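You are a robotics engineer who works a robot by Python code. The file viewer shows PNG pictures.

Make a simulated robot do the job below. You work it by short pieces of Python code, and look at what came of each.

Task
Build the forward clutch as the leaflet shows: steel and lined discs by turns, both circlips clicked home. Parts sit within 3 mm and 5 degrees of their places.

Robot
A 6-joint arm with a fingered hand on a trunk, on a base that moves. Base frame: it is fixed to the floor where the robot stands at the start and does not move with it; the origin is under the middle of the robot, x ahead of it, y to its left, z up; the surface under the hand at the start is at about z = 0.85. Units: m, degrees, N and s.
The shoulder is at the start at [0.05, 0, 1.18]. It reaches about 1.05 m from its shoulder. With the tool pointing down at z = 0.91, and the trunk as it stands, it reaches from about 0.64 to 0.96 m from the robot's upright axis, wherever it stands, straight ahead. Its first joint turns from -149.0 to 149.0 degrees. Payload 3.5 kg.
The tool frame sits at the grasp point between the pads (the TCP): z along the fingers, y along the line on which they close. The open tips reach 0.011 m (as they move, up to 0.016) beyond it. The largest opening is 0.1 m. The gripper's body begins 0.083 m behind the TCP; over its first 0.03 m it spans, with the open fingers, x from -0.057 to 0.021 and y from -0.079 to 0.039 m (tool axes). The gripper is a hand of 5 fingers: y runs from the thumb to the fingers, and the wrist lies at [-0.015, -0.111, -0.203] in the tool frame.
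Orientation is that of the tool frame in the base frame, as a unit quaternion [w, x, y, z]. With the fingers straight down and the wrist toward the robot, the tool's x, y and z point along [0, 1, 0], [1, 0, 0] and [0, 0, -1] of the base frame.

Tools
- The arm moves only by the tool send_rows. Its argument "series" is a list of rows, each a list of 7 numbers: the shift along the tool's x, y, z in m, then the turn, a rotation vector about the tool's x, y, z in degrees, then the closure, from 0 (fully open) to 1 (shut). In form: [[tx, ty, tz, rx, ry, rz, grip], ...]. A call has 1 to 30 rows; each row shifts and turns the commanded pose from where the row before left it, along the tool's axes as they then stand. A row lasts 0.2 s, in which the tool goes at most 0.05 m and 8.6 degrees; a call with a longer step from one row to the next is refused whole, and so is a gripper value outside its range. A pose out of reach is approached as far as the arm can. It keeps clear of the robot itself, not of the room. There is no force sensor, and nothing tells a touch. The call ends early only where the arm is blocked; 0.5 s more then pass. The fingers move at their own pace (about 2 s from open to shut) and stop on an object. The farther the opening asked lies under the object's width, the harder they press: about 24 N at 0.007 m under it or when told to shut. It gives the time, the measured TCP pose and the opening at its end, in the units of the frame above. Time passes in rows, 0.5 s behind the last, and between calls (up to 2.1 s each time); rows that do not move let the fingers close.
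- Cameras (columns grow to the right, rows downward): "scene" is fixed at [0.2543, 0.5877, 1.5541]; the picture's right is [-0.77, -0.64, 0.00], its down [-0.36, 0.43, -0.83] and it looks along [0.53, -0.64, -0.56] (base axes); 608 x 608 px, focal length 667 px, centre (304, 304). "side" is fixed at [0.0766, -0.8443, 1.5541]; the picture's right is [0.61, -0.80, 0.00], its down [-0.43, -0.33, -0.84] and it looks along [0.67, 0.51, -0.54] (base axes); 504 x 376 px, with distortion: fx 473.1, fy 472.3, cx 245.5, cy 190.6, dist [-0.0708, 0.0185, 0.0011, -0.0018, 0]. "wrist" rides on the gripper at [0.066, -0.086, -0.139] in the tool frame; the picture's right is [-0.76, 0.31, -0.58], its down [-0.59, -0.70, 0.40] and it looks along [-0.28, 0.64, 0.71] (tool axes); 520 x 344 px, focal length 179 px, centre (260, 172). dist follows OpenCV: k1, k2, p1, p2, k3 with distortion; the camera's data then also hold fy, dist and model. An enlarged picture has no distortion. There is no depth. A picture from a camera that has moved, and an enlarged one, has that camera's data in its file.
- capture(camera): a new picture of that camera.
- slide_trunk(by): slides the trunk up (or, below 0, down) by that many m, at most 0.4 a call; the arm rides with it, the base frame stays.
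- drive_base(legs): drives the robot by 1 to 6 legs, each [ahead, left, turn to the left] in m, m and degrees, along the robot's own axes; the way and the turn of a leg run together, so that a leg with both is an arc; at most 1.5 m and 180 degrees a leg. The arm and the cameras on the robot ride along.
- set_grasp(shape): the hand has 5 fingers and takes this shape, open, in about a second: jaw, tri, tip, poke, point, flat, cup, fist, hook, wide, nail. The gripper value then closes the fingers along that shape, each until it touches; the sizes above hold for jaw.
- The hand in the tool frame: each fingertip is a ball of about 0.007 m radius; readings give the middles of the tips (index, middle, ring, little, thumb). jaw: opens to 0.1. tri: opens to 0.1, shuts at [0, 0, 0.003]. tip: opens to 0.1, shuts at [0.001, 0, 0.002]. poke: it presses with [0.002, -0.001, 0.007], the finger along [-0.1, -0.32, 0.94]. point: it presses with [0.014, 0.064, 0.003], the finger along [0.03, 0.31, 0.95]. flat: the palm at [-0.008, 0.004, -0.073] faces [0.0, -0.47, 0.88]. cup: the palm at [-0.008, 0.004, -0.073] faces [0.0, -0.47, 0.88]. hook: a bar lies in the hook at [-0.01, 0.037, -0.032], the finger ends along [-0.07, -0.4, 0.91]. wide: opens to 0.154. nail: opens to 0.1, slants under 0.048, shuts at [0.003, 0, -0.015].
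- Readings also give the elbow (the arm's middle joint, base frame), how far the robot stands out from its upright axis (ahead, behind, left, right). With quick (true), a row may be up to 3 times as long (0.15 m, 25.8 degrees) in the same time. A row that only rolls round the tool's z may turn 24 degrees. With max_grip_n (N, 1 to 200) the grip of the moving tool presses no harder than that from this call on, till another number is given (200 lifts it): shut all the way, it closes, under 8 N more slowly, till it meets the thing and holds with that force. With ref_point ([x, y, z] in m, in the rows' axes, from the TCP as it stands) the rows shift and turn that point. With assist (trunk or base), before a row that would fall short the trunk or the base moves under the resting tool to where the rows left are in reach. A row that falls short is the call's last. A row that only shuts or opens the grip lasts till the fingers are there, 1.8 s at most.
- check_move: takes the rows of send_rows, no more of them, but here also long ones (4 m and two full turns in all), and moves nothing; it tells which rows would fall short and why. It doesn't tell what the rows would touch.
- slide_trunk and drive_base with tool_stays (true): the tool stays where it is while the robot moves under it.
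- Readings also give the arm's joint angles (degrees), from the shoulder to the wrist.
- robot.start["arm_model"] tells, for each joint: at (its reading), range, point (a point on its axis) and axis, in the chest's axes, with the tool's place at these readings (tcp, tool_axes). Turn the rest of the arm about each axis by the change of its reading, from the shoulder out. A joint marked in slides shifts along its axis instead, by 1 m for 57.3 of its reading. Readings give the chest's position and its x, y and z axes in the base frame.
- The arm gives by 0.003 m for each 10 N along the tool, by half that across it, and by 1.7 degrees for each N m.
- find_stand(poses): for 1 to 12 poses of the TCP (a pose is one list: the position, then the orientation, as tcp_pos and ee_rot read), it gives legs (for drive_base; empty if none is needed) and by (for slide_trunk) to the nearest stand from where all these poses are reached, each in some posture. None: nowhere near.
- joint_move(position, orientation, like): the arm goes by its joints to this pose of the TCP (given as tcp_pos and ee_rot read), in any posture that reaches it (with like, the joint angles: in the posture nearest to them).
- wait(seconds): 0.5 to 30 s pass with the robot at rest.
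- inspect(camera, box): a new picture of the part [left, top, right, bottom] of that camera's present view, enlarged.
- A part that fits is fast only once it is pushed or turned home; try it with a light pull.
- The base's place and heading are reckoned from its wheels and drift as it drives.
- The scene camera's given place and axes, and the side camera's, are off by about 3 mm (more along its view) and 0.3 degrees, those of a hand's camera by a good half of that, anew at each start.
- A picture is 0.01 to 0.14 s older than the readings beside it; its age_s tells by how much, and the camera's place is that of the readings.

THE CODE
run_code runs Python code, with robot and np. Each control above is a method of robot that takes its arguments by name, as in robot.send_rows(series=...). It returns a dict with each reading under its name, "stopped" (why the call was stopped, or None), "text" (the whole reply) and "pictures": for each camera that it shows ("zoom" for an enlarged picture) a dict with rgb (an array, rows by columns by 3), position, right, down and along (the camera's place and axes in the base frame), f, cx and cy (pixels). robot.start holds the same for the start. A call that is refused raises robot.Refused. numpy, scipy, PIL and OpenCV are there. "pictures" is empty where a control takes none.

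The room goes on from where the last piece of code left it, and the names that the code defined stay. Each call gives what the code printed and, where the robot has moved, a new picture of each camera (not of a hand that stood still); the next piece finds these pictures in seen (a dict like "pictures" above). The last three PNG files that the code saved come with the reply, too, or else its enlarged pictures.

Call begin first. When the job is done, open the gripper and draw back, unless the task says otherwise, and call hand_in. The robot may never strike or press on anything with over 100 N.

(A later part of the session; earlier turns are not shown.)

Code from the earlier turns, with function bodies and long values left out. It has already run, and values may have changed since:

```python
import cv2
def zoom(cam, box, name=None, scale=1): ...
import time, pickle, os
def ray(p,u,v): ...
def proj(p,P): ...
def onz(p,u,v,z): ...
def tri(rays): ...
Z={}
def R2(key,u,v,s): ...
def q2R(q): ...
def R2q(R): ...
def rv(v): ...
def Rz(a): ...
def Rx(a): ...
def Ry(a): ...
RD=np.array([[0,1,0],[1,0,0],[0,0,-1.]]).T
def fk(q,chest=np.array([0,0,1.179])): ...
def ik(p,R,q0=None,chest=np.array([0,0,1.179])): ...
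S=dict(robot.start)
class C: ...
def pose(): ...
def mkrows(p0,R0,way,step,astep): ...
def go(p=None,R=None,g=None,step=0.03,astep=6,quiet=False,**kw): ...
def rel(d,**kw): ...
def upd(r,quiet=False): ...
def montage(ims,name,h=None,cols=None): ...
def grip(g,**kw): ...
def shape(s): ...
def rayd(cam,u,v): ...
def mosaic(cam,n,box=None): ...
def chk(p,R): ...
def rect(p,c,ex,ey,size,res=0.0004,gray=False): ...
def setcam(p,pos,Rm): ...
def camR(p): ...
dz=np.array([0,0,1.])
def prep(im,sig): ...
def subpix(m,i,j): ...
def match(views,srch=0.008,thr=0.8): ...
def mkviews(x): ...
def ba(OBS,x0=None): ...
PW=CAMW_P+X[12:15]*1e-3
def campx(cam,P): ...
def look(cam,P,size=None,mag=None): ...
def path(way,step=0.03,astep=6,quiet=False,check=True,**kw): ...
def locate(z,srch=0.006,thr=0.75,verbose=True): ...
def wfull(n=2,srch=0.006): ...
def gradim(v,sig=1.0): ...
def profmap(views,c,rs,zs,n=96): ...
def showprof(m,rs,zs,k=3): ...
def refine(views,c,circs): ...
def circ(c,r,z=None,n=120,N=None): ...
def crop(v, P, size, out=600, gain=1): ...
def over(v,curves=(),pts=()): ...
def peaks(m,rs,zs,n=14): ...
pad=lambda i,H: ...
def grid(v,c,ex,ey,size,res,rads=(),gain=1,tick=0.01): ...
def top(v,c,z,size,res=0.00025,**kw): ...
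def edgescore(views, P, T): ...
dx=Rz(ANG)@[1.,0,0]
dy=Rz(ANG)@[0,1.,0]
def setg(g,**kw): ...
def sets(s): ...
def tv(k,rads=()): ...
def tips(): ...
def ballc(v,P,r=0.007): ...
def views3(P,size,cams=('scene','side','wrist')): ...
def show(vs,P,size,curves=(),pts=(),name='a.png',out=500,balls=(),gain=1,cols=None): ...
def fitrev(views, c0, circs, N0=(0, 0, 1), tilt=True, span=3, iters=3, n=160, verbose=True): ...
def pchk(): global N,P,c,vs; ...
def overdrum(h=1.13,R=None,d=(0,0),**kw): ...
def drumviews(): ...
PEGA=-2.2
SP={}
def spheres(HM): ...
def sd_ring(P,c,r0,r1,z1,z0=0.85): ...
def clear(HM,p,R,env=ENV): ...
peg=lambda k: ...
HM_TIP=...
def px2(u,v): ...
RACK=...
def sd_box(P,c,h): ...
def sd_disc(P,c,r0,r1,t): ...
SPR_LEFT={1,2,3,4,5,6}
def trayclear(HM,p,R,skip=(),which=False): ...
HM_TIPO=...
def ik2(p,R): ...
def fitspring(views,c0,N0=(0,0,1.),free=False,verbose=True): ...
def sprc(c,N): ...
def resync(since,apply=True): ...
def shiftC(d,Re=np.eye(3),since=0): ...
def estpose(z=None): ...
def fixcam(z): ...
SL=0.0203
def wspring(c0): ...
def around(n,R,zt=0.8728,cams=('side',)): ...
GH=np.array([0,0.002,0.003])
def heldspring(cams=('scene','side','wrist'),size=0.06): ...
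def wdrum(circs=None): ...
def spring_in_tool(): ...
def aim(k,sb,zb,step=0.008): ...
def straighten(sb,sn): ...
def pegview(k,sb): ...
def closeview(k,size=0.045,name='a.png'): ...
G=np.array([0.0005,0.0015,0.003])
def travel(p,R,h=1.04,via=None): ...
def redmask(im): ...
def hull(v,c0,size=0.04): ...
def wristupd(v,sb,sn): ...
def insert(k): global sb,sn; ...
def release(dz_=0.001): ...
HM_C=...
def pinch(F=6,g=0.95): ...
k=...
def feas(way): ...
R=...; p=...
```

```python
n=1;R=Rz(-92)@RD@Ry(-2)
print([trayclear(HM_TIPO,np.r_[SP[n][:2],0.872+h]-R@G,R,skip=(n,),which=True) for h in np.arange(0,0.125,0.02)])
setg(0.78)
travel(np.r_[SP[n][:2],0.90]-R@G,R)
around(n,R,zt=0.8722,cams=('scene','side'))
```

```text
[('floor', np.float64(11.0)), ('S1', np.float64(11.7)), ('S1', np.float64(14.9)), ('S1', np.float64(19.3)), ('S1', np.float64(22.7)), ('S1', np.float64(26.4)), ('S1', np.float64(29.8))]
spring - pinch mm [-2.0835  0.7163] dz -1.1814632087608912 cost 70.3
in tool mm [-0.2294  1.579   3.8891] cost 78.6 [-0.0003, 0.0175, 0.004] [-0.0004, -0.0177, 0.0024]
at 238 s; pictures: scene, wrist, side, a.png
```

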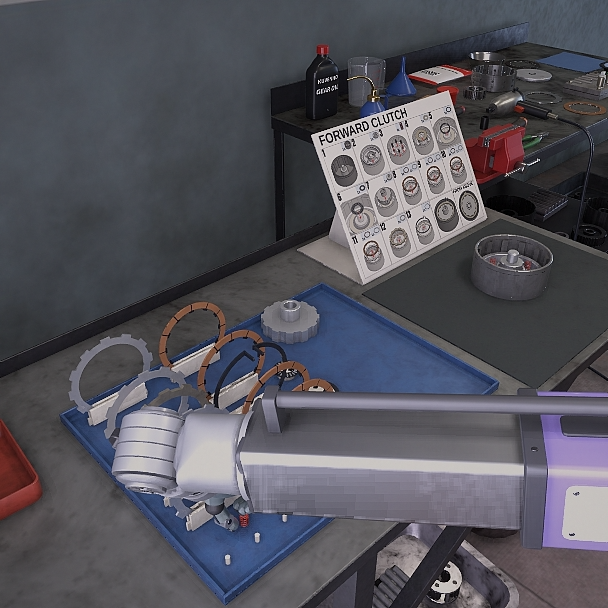

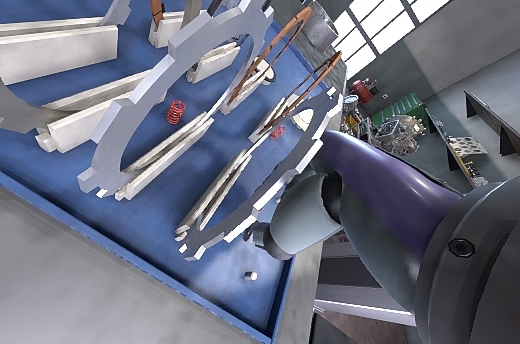

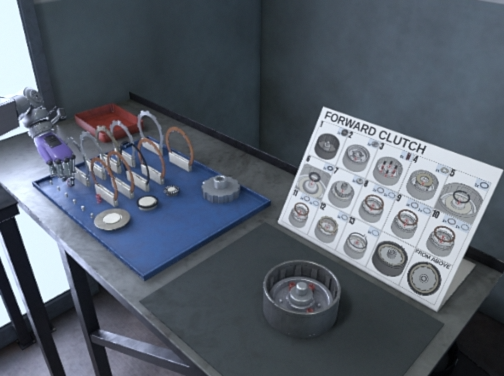

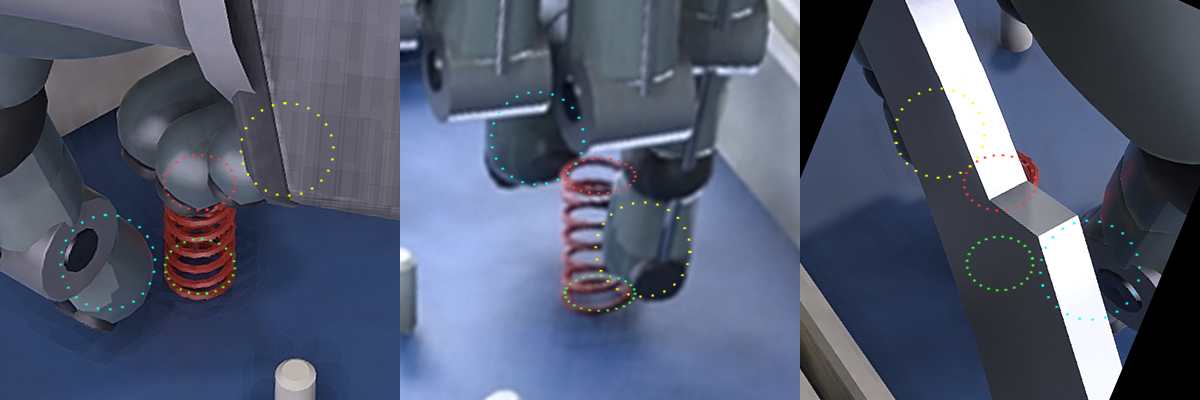

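```python
p,Rt=estpose();print(Rt.T@(np.r_[SP[n][:2],0.8722]-p)*1000)
pinch()
rel([0,0,0.02],step=0.005,quiet=True);print(S['fingertips'][0],S['fingertips'][4])
cc=np.r_[SP[n][:2],0.886];vs=[look('side',cc,0.05),look('scene',cc,0.05)];cs,_=fitspring(vs,cc)
show(vs,cc,0.05,out=300)
if cs[2]>0.88 and S['fingertips'][0][1]-S['fingertips'][4][1]>0.019:
    SPR_LEFT.discard(1)
    go([C.p[0],C.p[1],1.04],step=0.015,quiet=True)
    k=2
    for a in [276,273,270]:
        R=Rz(PEGA+60*k+a)@RD@Ry(-2);print(a,ik2(np.r_[peg(k),0.887]-R@GH,R),clear(HM_C,np.r_[peg(k),0.8875]-R@GH,R))
```

```text
[0.7662 1.1552 3.8531]
pinch [0.0009 0.0148 0.0029] [ 0.0001 -0.0071  0.0028] 0.014
[0.0009, 0.0148, 0.0029] [0.0001, -0.0071, 0.0028]
spring n 2 top [0.6558 0.2137 0.8952] bot [0.6563 0.2126 0.8749] tilt 3.5 cost 43.0 
276 ([49, 84, 0, 16, 37, -79, -89], 0.0) 3.339672709511389
273 ([49, 83, 0, 16, 37, -77, -87], 0.0) 2.69784850308317
270 ([49, 83, 0, 16, 37, -75, -84], 0.0) 1.978163602825751
at 244 s; pictures: scene, wrist, side, a.png
```

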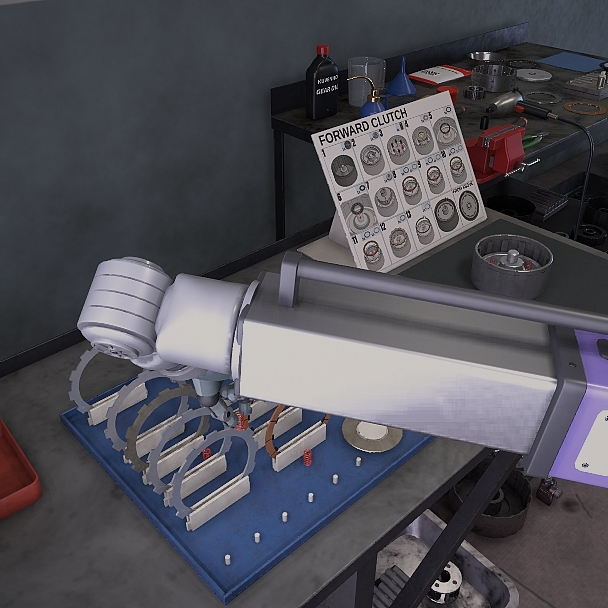

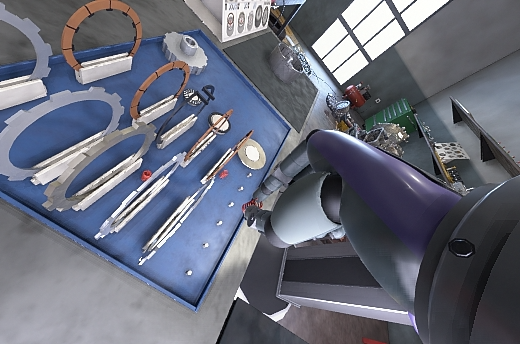

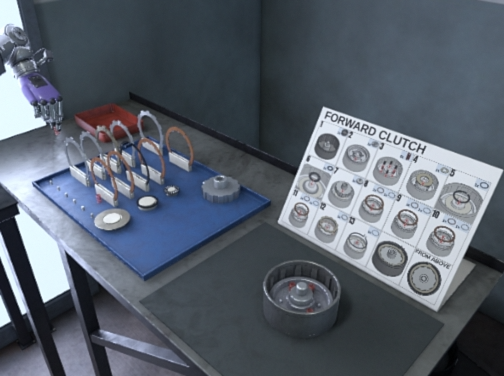

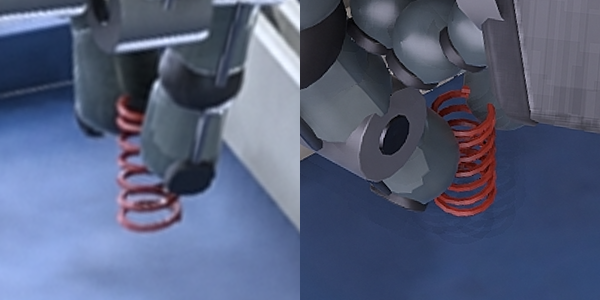

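```python
GH=np.array([0.0005,0.003,0.003])
k=2;R=Rz(PEGA+60*k+276)@RD@Ry(-2)
travel(np.r_[peg(k),0.95]-R@GH,R)
print(S['fingertips'])
sb,sn=spring_in_tool();print(sb,sn,C.R@sn)
```

```text
[[0.0009, 0.0148, 0.0029], [-0.0081, -0.0151, -0.0496], [-0.0239, -0.0202, -0.0562], [-0.0323, -0.0171, -0.063], [-0.0007, -0.0064, 0.0019]]
spring n 3 top [ 0.6438 -0.4998  0.953 ] bot [ 0.6413 -0.4988  0.9329] tilt 7.7 cost 356.5 
[0.0027 0.0033 0.0198] [-0.1444  0.0788 -0.9864] [ 0.1266 -0.0475  0.9908]
at 251 s; pictures: scene, wrist, side, b.png
```

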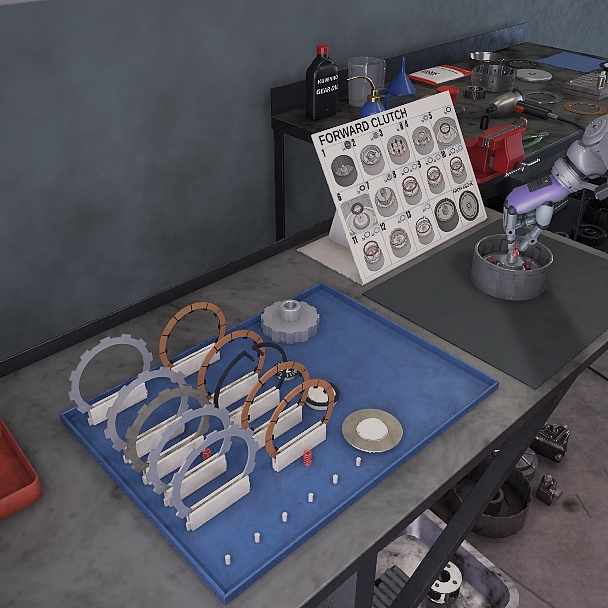

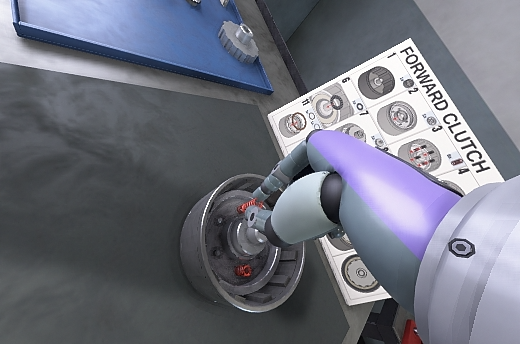

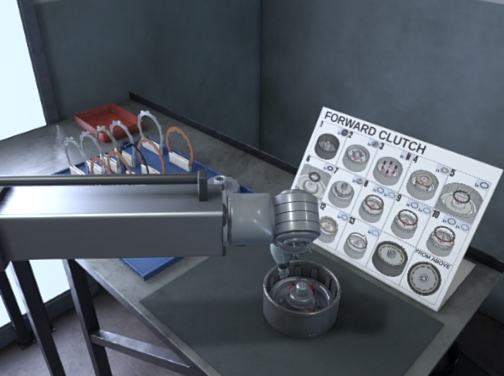

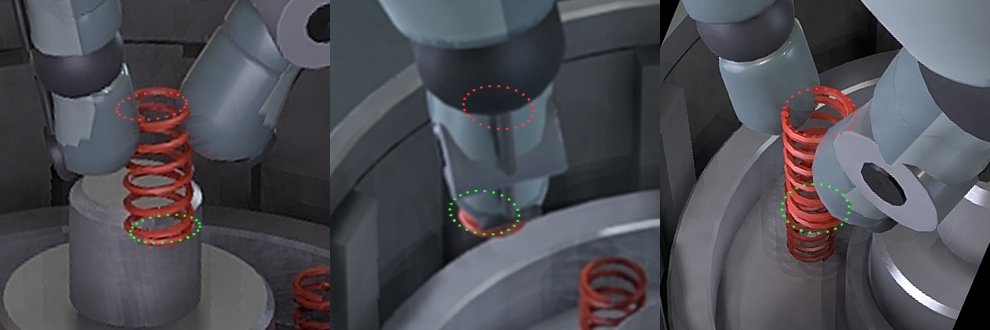

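```python
Rk=R.copy()
go(C.p+[0.0,0.035,0.015],Rz(-10)@RD@Ry(-2),quiet=True)
sb,sn=spring_in_tool();print(sb,sn,C.R@sn)
```

```text
spring n 3 top [ 0.6431 -0.4683  0.9673] bot [ 0.6435 -0.4671  0.9471] tilt 3.5 cost 205.0 
[0.002  0.004  0.0203] [-0.0902 -0.0117 -0.9959] [-0.0212 -0.0525  0.9984]
at 253 s; pictures: scene, wrist, side, b.png
```

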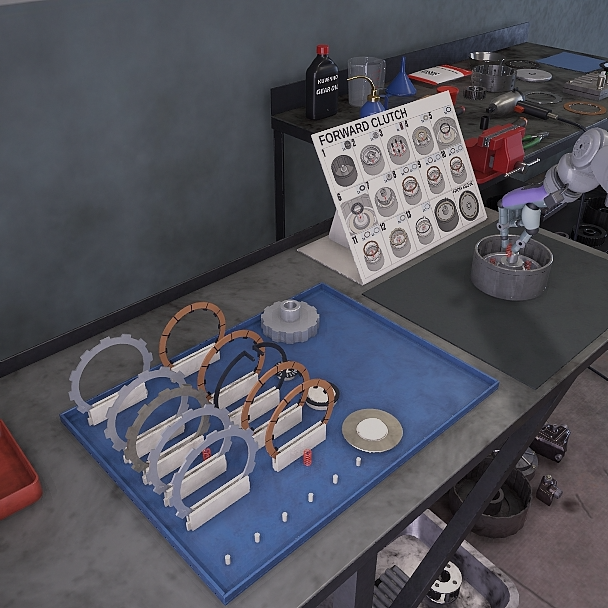

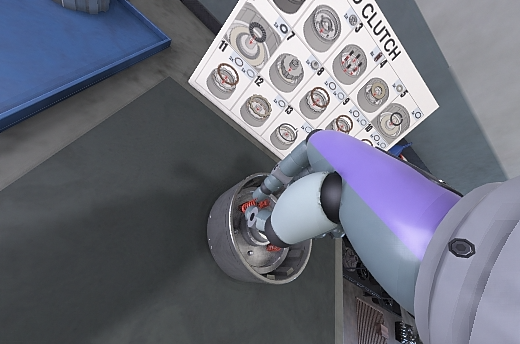

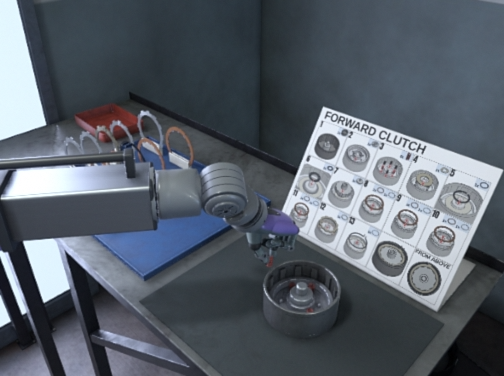

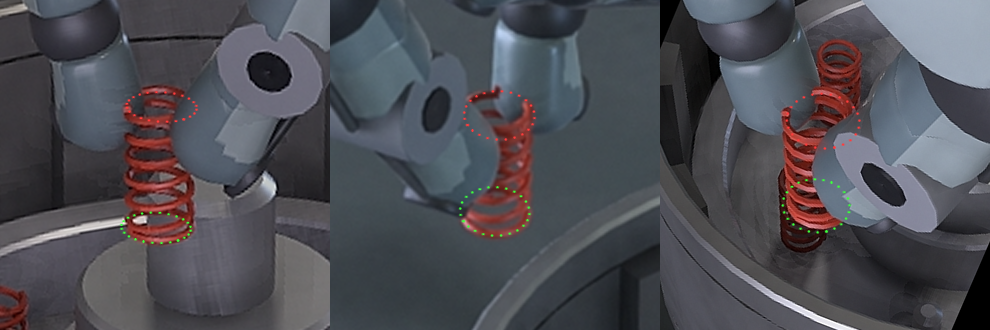

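```python
go([0.66,-0.40,0.95],Rz(-25)@RD@Ry(-2),quiet=True)
sb,sn=spring_in_tool();print(sb,sn,C.R@sn)
```

```text
spring n 3 top [ 0.6663 -0.4013  0.9479] bot [ 0.6656 -0.4004  0.9276] tilt 3.1 cost 73.0 
[0.     0.0049 0.022 ] [-0.0571  0.0519 -0.997 ] [ 0.0377 -0.0421  0.9984]
at 255 s; pictures: scene, wrist, side, b.png
```

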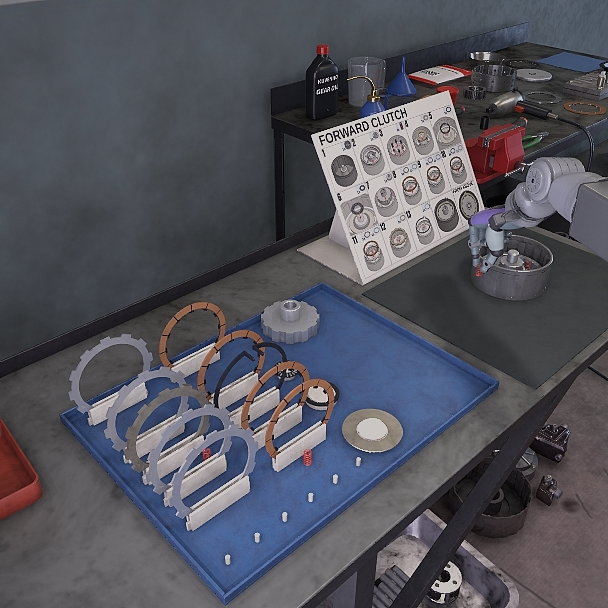

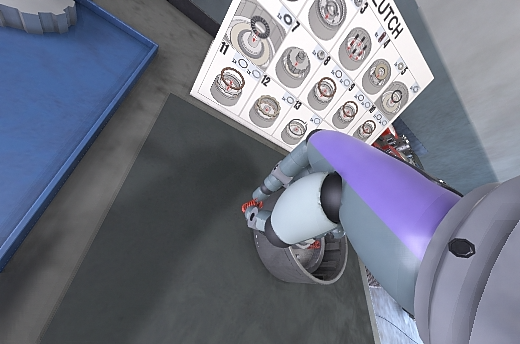

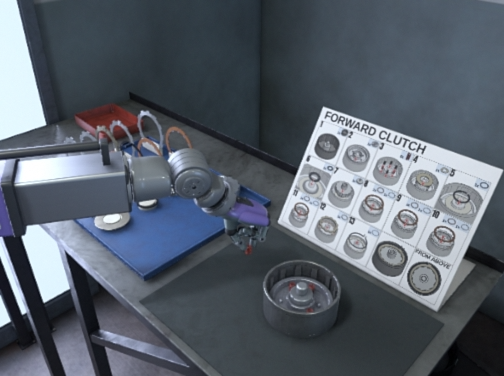

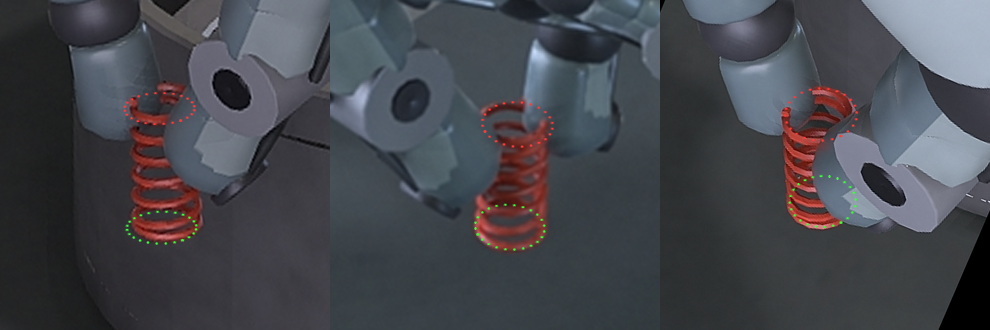

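```python
def spring_in_tool(v=None):
    v=v or wfull(2);p,R=v['tool']
    c0=p+R@GH-[0,0,0.0067];z=setcam(look('wrist',c0,0.05),v['position'],camR(v))
    vs=[look(k,c0,0.05) for k in ['scene','side']]+[z]
    c,N=fitspring(vs,c0);show(vs,c0,0.05,sprc(c,N),out=330,name='b.png')
    return R.T@(c-N*SL/2-p),R.T@N
sb,sn=spring_in_tool();print(sb,sn,C.R@sn)
```

```text
locate n 19 res 0.24 tool-cmd mm [ 1.13  0.08 -1.62] deg [ 0.11 -0.32 -0.06]
spring n 3 top [ 0.6653 -0.4017  0.9486] bot [ 0.665  -0.4011  0.9283] tilt 2.1 cost 46.8 
[0.0012 0.0039 0.0201] [-0.0544  0.0326 -0.998 ] [ 0.0213 -0.0315  0.9993]
at 255 s; pictures: b.png
```

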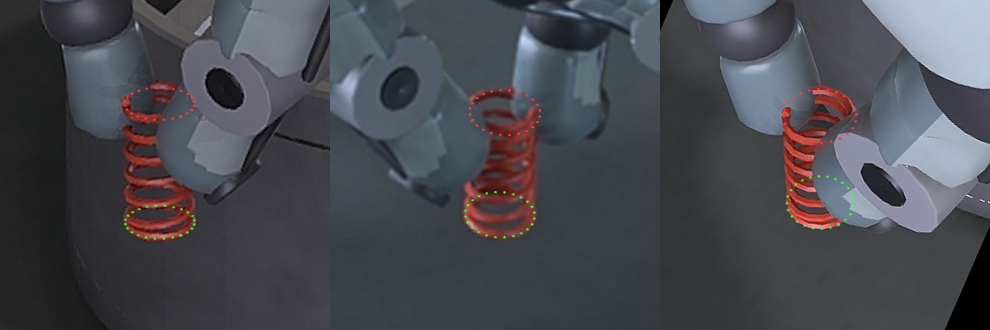

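```python
def hull(v,c0,size=0.04):
    c=crop(v,c0,size,int(size/0.00015));m=redmask(c['rgb'])
    roi=np.zeros(m.shape,np.uint8);cv2.fillConvexPoly(roi,cv2.convexHull(proj(c,np.vstack(sprc(c0,dz))).astype(np.int32)),1)
    m&=cv2.dilate(roi,np.ones((29,29),np.uint8))>0;yy,xx=np.nonzero(m)
    th=np.arange(32)*2*np.pi/32;dirs=np.stack([np.cos(th),np.sin(th)],1)
    return c,dirs,np.percentile(np.stack([xx,yy],1)@dirs.T+0.5*dirs.sum(1),99.8,axis=0)
go(np.r_[peg(k),0.95]-Rk@GH,Rk,quiet=True)
insert(k)
```

```text
foot [ 0.642  -0.4993  0.9317] to go mm [ -1.0115  -1.0595 -52.1913] tool-cmd [ 0.2747  0.3816 -1.2479]
upd [-0.1   0.24 -0.27 -0.05  0.1 ] to go [-0.31 -0.28 -2.63] [0.0009, 0.0148, 0.0029] [-0.0007, -0.0064, 0.0019]
upd [-0.08  0.25 -0.22 -0.02  0.11] to go [-1.36  0.34  0.42] [0.0009, 0.0148, 0.0029] [-0.0007, -0.0064, 0.0019]
model foot-peg mm [-0.4582  0.1121  3.6522] [0.0009, 0.0148, 0.0029] [-0.0007, -0.0064, 0.0019]
at 261 s; pictures: scene, wrist, side, a.png
```

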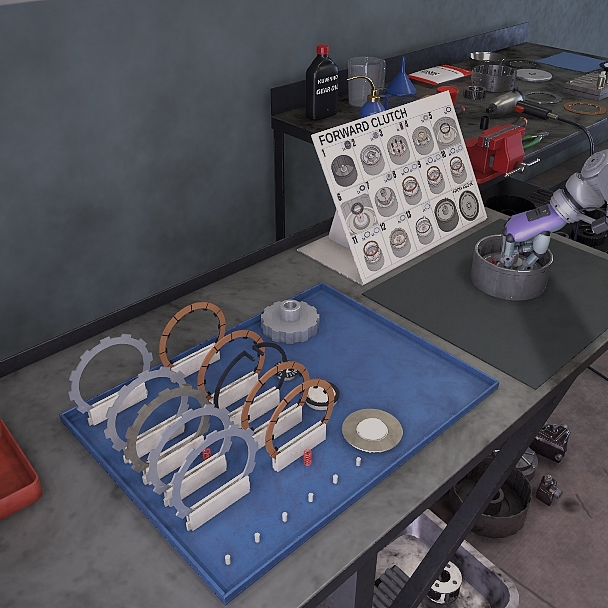

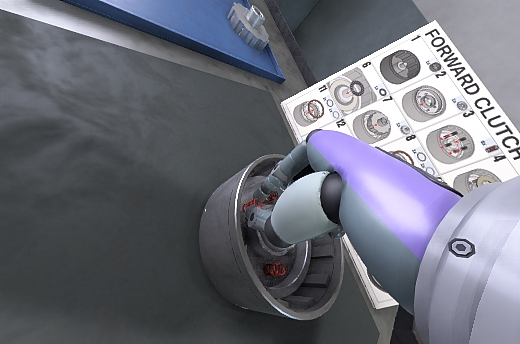

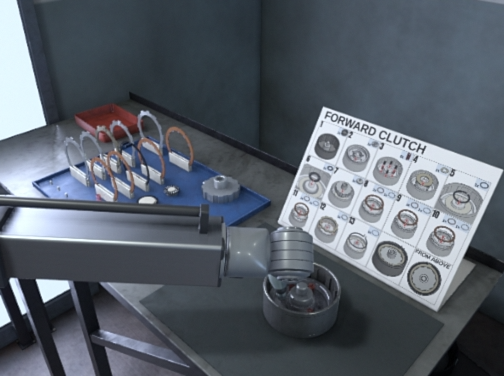

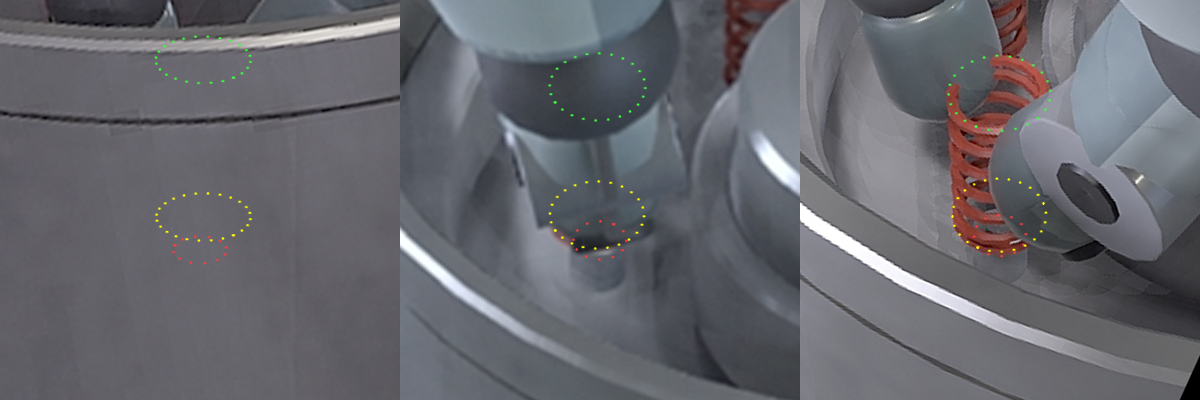

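```python
rel([0.0002,0,-0.0085],step=0.002)
closeview(k)
p,R=estpose();print(clear(HM_TIP,p,R))
```

```text
t 262.3 p [ 0.6362 -0.5028  0.89  ] err mm [0.4 0.6 0. ] rot err [ 0.33 -0.22  0.04] gap 0.0135 q [49.5, 83.2, 0.0, 15.9, 39.6, -78.0, -90.9] 
model foot-peg mm [ 0.0998 -0.0638 -4.9723] [0.0009, 0.0148, 0.0029] [-0.0007, -0.0064, 0.0019]
2.2369513740025555
at 262 s; pictures: scene, wrist, side, a.png
```

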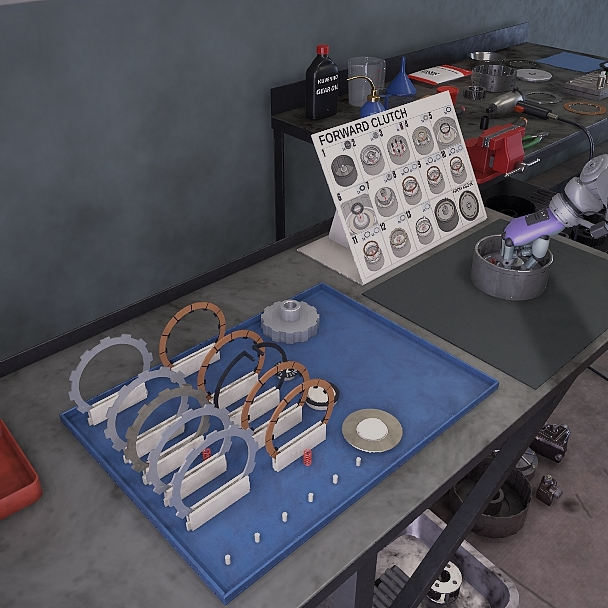

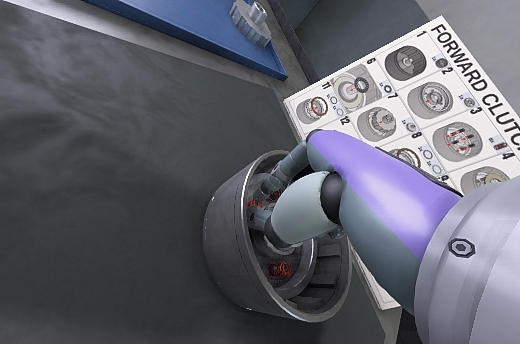

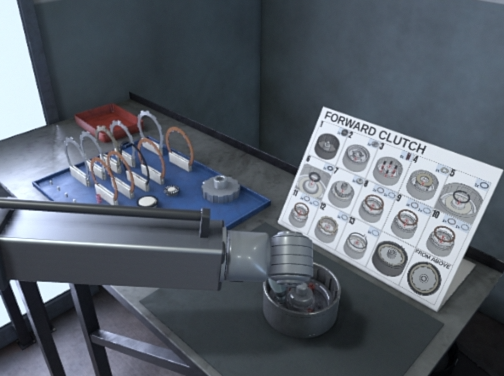

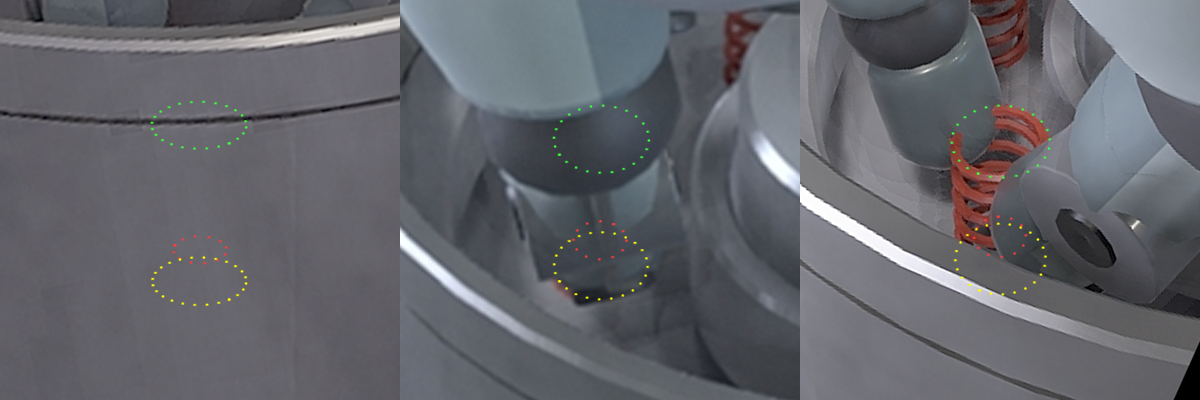

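```python
release(0.0)
os.replace('a.png','c.png')
n=3;R=Rz(-97)@RD@Ry(11)
print(SP[3],[trayclear(HM_TIPO,np.r_[SP[n][:2],0.8722+h]-R@G,R,skip=(n,),which=True) for h in np.arange(0,0.125,0.02)])
setg(0.78)
travel(np.r_[SP[n][:2],0.892]-R@G,R)
def around2(n,R,zt=0.8722,cams=('scene','side')):
    c0=np.r_[SP[n][:2],0.8661]
    p,Rt=estpose();e=p-C.p;print(e*1000)
    go(np.r_[SP[n][:2],zt]-R@G-e,R,step=0.004,quiet=True)
    p,Rt=estpose()
    vs=[look(k_,c0,0.06) for k_ in list(cams)+['wrist']]
    show(vs,c0+[0,0,0.006],0.055,sprc(c0,dz),balls=(p+np.array([[0.0003,0.018,0.003],[0,-0.0185,0.003]])@Rt.T),out=450);print(Rt.T@(np.r_[c0[:2],zt]-p)*1000,S['fingertips'][0],S['fingertips'][4])
c0=np.r_[SP[n][:2],0.8661];c,N=fitspring([look('side',c0,0.05),Z['s_scene']],c0)
around2(n,R)
```

```text
[0.6592 0.088  0.8763] [('rackL1', np.float64(6.7)), ('rackL1', np.float64(10.1)), ('L1', np.float64(13.8)), ('L1', np.float64(12.7)), ('L1', np.float64(12.0)), ('L1', np.float64(11.2)), ('L1', np.float64(16.0))]
spring n 2 top [0.6596 0.0876 0.8761] bot [0.6598 0.0873 0.8558] tilt 0.9 cost 20.5 
[ 0.5021 -0.2355 -0.0684]
[0.3964 1.3174 2.0555] [-0.0001, 0.0182, 0.0035] [0.0004, -0.0186, 0.0026]
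at 277 s; pictures: scene, wrist, side, c.png, a.png
```

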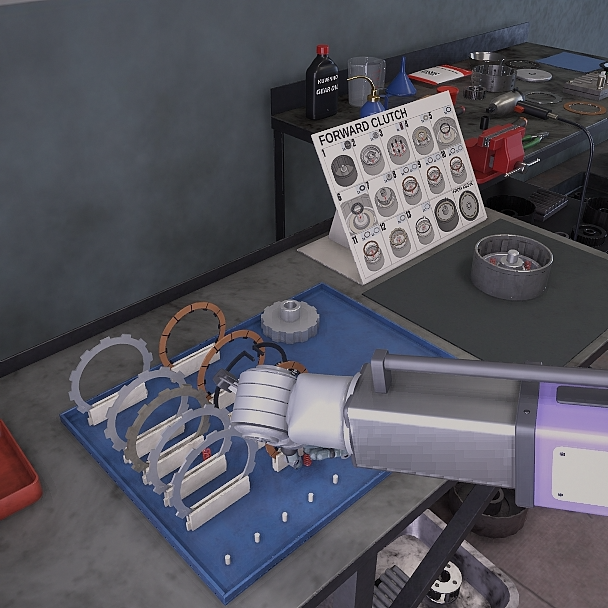

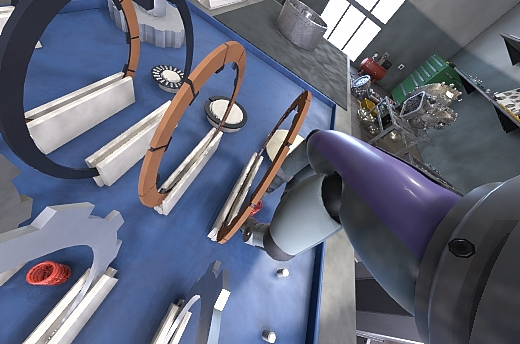

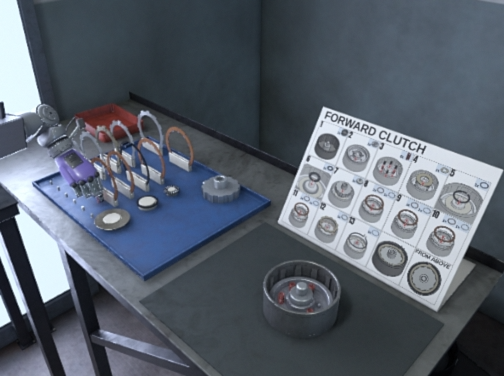

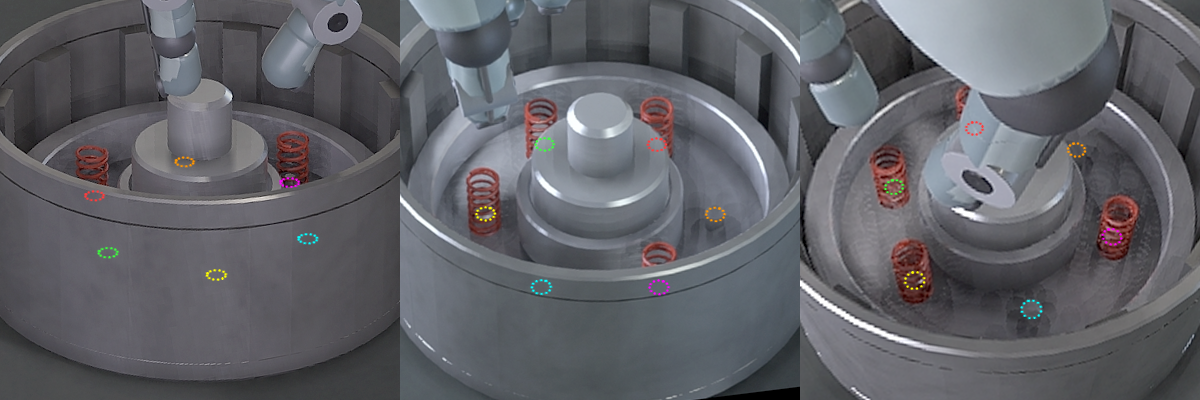

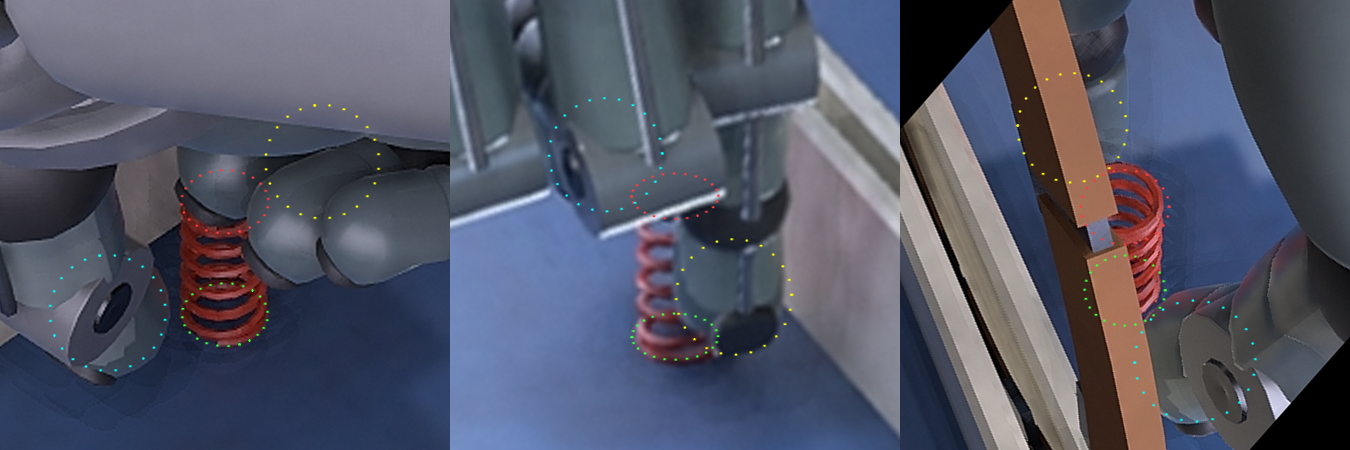

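```python
pinch()
rel([0,0,0.02],step=0.005,quiet=True);print(S['fingertips'][0],S['fingertips'][4])
if S['fingertips'][0][1]-S['fingertips'][4][1]>0.019:
    go([C.p[0],C.p[1],1.04],step=0.015,quiet=True)
    MATP=np.array([0.68,-0.37]);R=Rz(-30)@RD@Ry(11)
    travel(np.r_[MATP,0.895]-R@GH,R)
    sb,sn=spring_in_tool();print(sb,sn,C.R@sn)
```

```text
pinch [0.001  0.0131 0.0029] [-0.0006 -0.0077  0.0016] 0.0144
[0.001, 0.0131, 0.0029] [-0.0006, -0.0077, 0.0016]
locate n 14 res 0.16 tool-cmd mm [ 0.09  0.66 -1.58] deg [-0.05 -0.08 -0.2 ]
spring n 3 top [ 0.682  -0.3684  0.8978] bot [ 0.6813 -0.3682  0.8775] tilt 2.1 cost 65.7 
[-0.0009  0.0035  0.019 ] [ 0.1964  0.0375 -0.9798] [ 0.0355 -0.0137  0.9993]
at 289 s; pictures: scene, wrist, side, b.png
```

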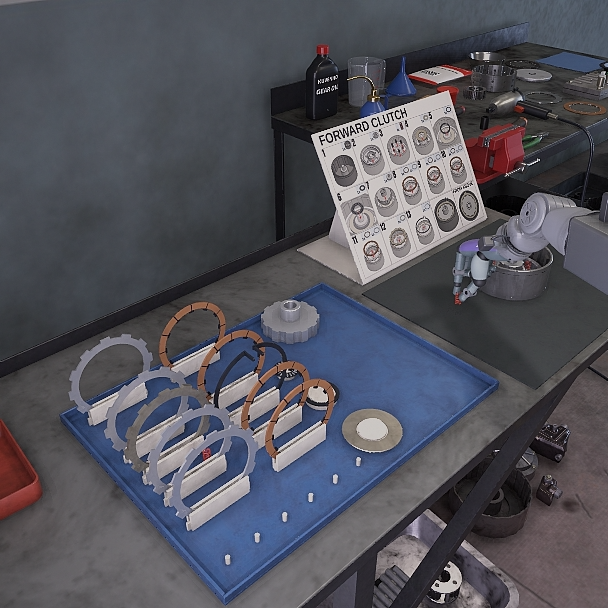

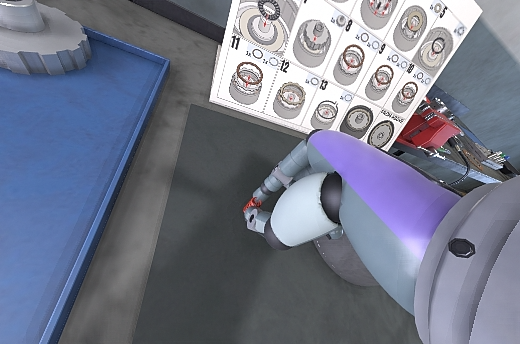

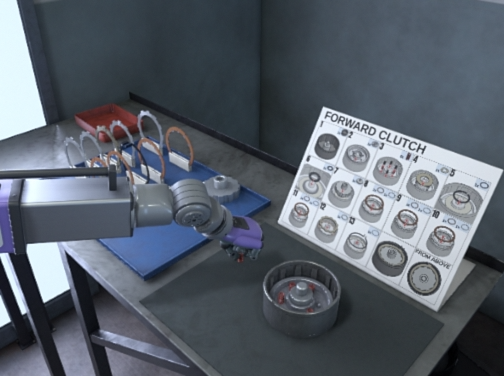

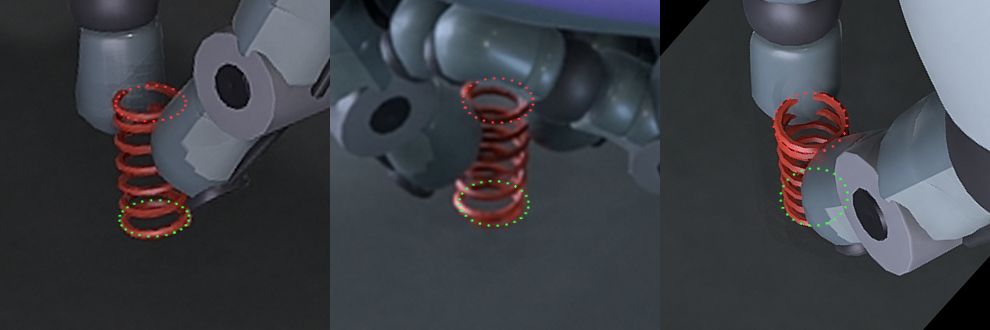

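```python
def regrasp(n,Rn,foot_z):
    straighten(sb,sn)
    rel([0,0,-(foot_z-0.8553)+0.002],step=0.004,quiet=True)
    rel([0,0,-0.0022],step=0.001,quiet=True)
    setg(0.76)
    rel([0,0,0.02],step=0.005,quiet=True)
    c0=np.r_[(C.p+C.R@sb)[:2],0.8655]
    go(C.p,Rn,quiet=True)
    vs=[look(k_,c0,0.05) for k_ in ['scene','side']];c,N=fitspring(vs,c0)
    if N[2]<0.99: show(vs,c0,0.06);raise RuntimeError('not upright')
    SP[n]=np.r_[c[:2],0.8757]
    setg(0.78);around(n,Rn,zt=0.8715,cams=('scene','side'))
regrasp(3,Rz(-30)@RD@Ry(-14),0.8775)
```

```text
spring n 2 top [ 0.6817 -0.3683  0.8753] bot [ 0.6816 -0.3687  0.855 ] tilt 0.9 cost 20.2 
spring - pinch mm [-1.1903  0.3169] dz -0.5929725963651489 cost 4.0
in tool mm [0.3476 1.6653 2.9944] cost 5.1 [0.0006, 0.0187, 0.0044] [-0.0005, -0.0189, 0.0025]
at 298 s; pictures: scene, wrist, side, a.png
```

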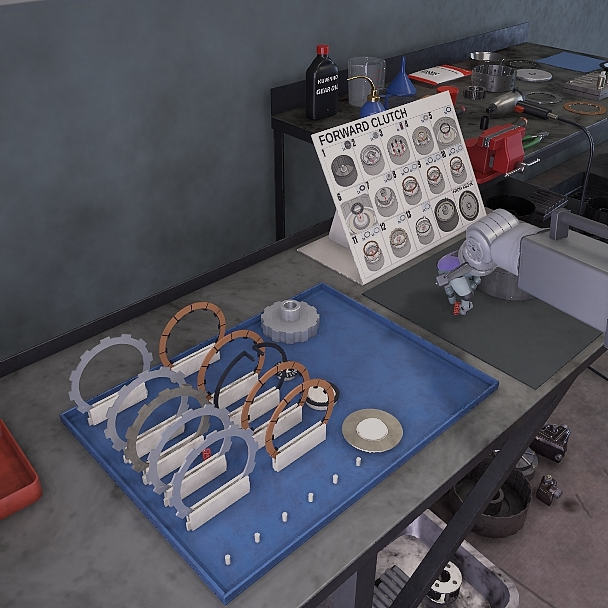

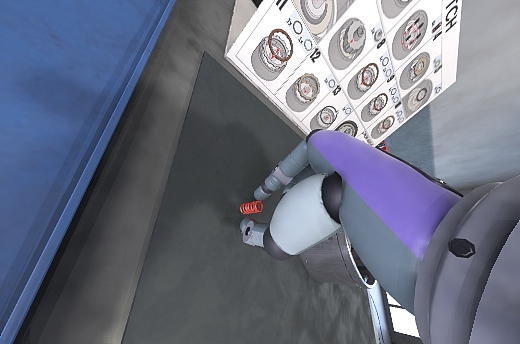

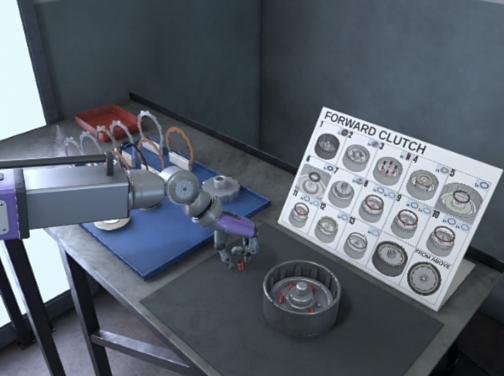

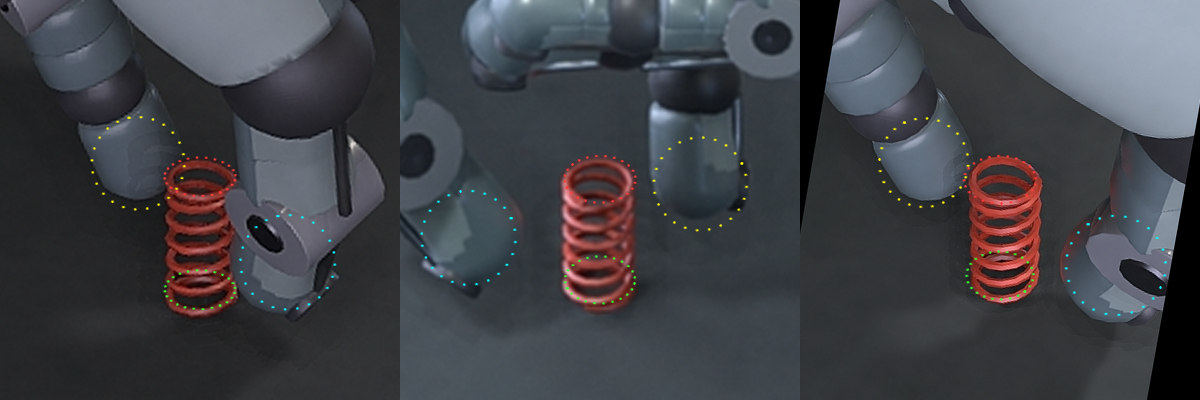

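```python
pinch()
rel([0,0,0.025],step=0.005,quiet=True);print(S['fingertips'][0],S['fingertips'][4])
sb,sn=spring_in_tool();print(sb,sn,C.R@sn)
SPR_LEFT.discard(3)
k=5;R=Rz(PEGA+60*k+84)@RD@Ry(-14);print(ik2(np.r_[peg(k),0.887]-R@GH,R),clear(HM_C,np.r_[peg(k),0.8875]-R@GH,R))
travel(np.r_[peg(k),0.95]-R@GH,R,h=0.97)
insert(k)
```

```text
pinch [0.0016 0.0135 0.003 ] [ 0.0003 -0.0082  0.0024] 0.0088
[0.0016, 0.0135, 0.003] [0.0003, -0.0082, 0.0024]
locate n 11 res 0.22 tool-cmd mm [ 1.52 -0.35 -0.66] deg [ 0.05 -0.19 -0.25]
spring n 3 top [ 0.683  -0.369   0.9011] bot [ 0.6827 -0.3697  0.8808] tilt 2.2 cost 56.7 
[0.0036 0.0027 0.0183] [-0.2033 -0.0037 -0.9791] [0.0166 0.0361 0.9992]
([49, 83, 0, 17, 35, -62, -86], 0.0) 5.005888570000953
foot [ 0.6771 -0.5679  0.9336] to go mm [ -1.1056   1.2074 -54.1223] tool-cmd [ 1.0604 -0.5269 -0.7485]
upd [ 0.03  0.55  0.06  0.04 -0.01] to go [-0.1  -0.23 -1.31] [0.0016, 0.0135, 0.003] [0.0005, -0.0079, 0.0022]
upd [ 0.04  0.78  0.09  0.1  -0.02] to go [-0.04 -0.59 -0.32] [0.0016, 0.0135, 0.003] [0.0008, -0.0071, 0.0019]
model foot-peg mm [0.1002 0.5952 3.1524] [0.0016, 0.0135, 0.003] [0.0008, -0.0071, 0.0019]
at 308 s; pictures: scene, wrist, side, b.png, a.png
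```

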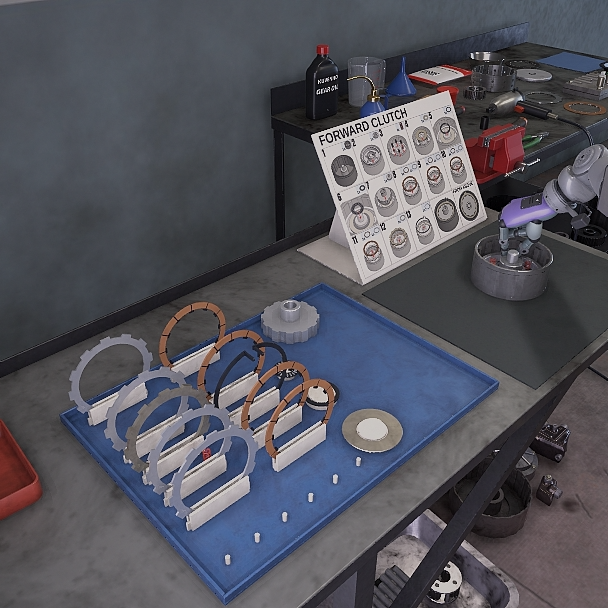

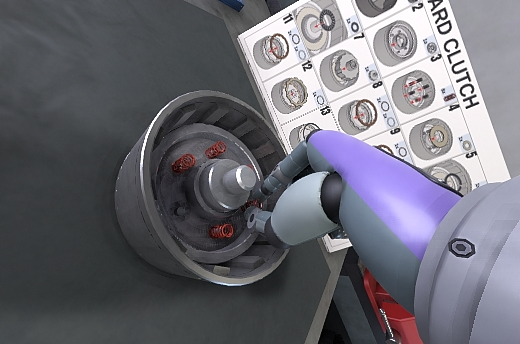

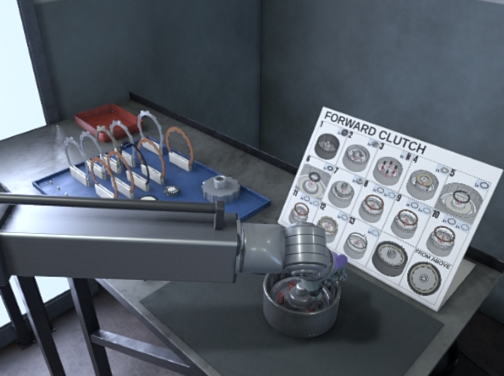

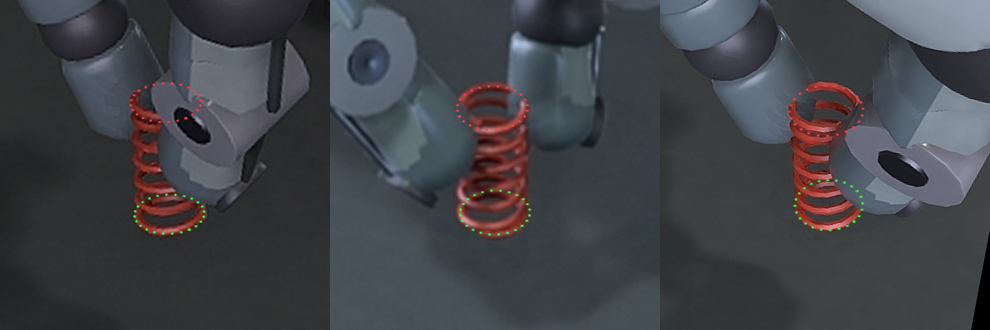

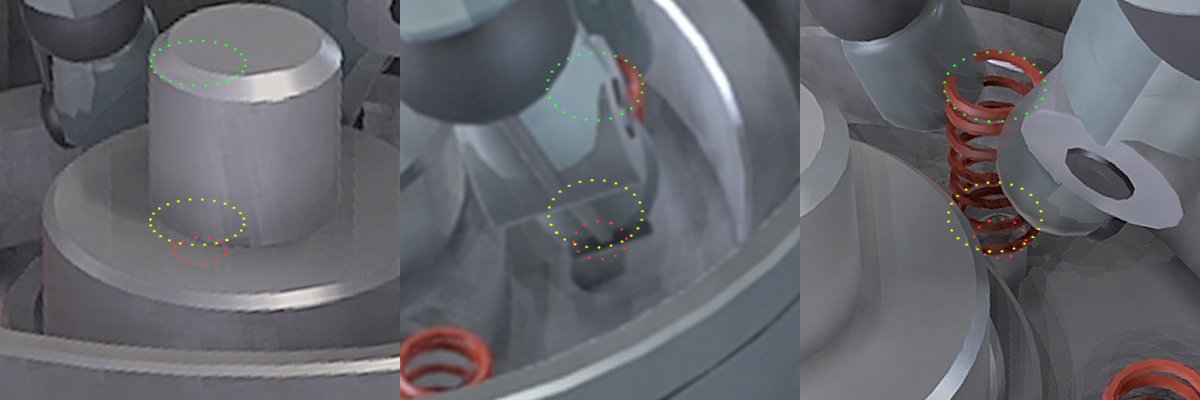

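```python
rel([-0.0002,-0.0004,-0.001],quiet=True)
rel([0,0,-0.007],step=0.002)
closeview(k)
p,R=estpose();print(clear(HM_TIP,p,R))
```

```text
t 310.1 p [ 0.6722 -0.5676  0.8888] err mm [ 0.1 -0.  -0.8] rot err [ 0.41 -0.2  -0.16] gap 0.0148 q [49.0, 83.5, 0.0, 17.1, 35.0, -64.0, -84.8] 
model foot-peg mm [ 0.0148 -0.0112 -4.8303] [0.0017, 0.0153, 0.0028] [-0.0002, -0.0063, 0.002]
2.575584171867807
at 310 s; pictures: scene, wrist, side, a.png
```

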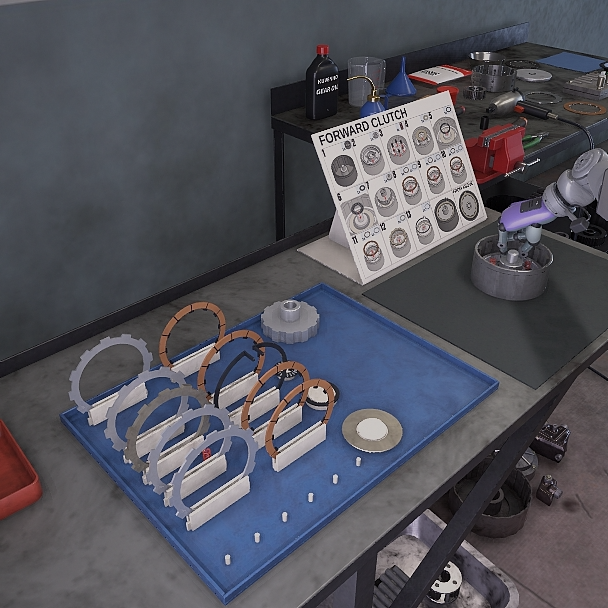

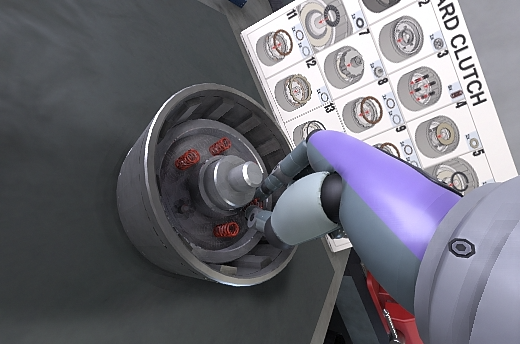

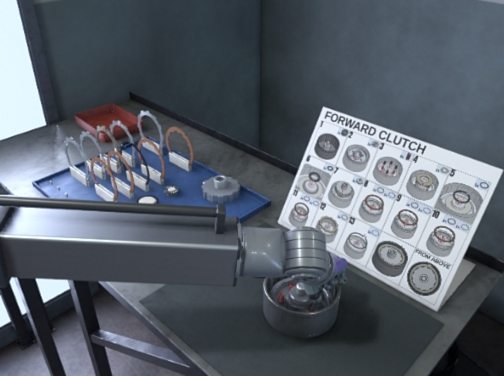

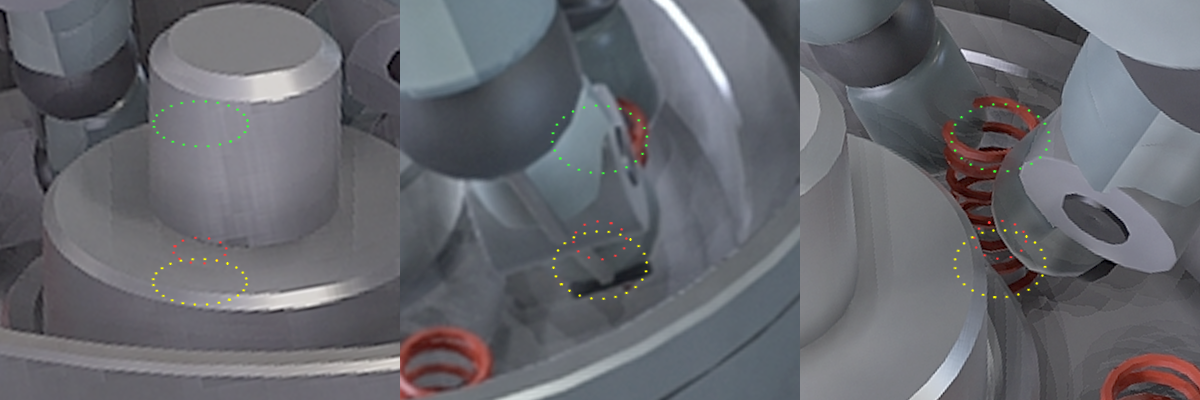

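```python
release(0.0)
os.replace('a.png','c.png')
RT=Rz(-7.3)@RD
cc=RACK['CC']
p=np.r_[cc-dx[:2]*0.075,1.13]-RT@PW;print(p,ik2(p,RT))
travel(np.r_[p[:2],1.03],RT)
cv=[look('wrist',np.r_[cc,0.93],0.2),look('scene',np.r_[cc,0.93],0.17),look('side',np.r_[cc,0.93],0.17)]
montage([grid(v,np.r_[cc,0.922],-dy,-dz,0.16,0.0003,rads=[0.0625,0.0675],gain=1.5) for v in cv],'a.png')
```

```text
[0.7806 0.0004 0.992 ] ([0, 91, 0, 8, -5, -55, 9], 0.0)
at 326 s; pictures: scene, wrist, side, c.png, a.png
```

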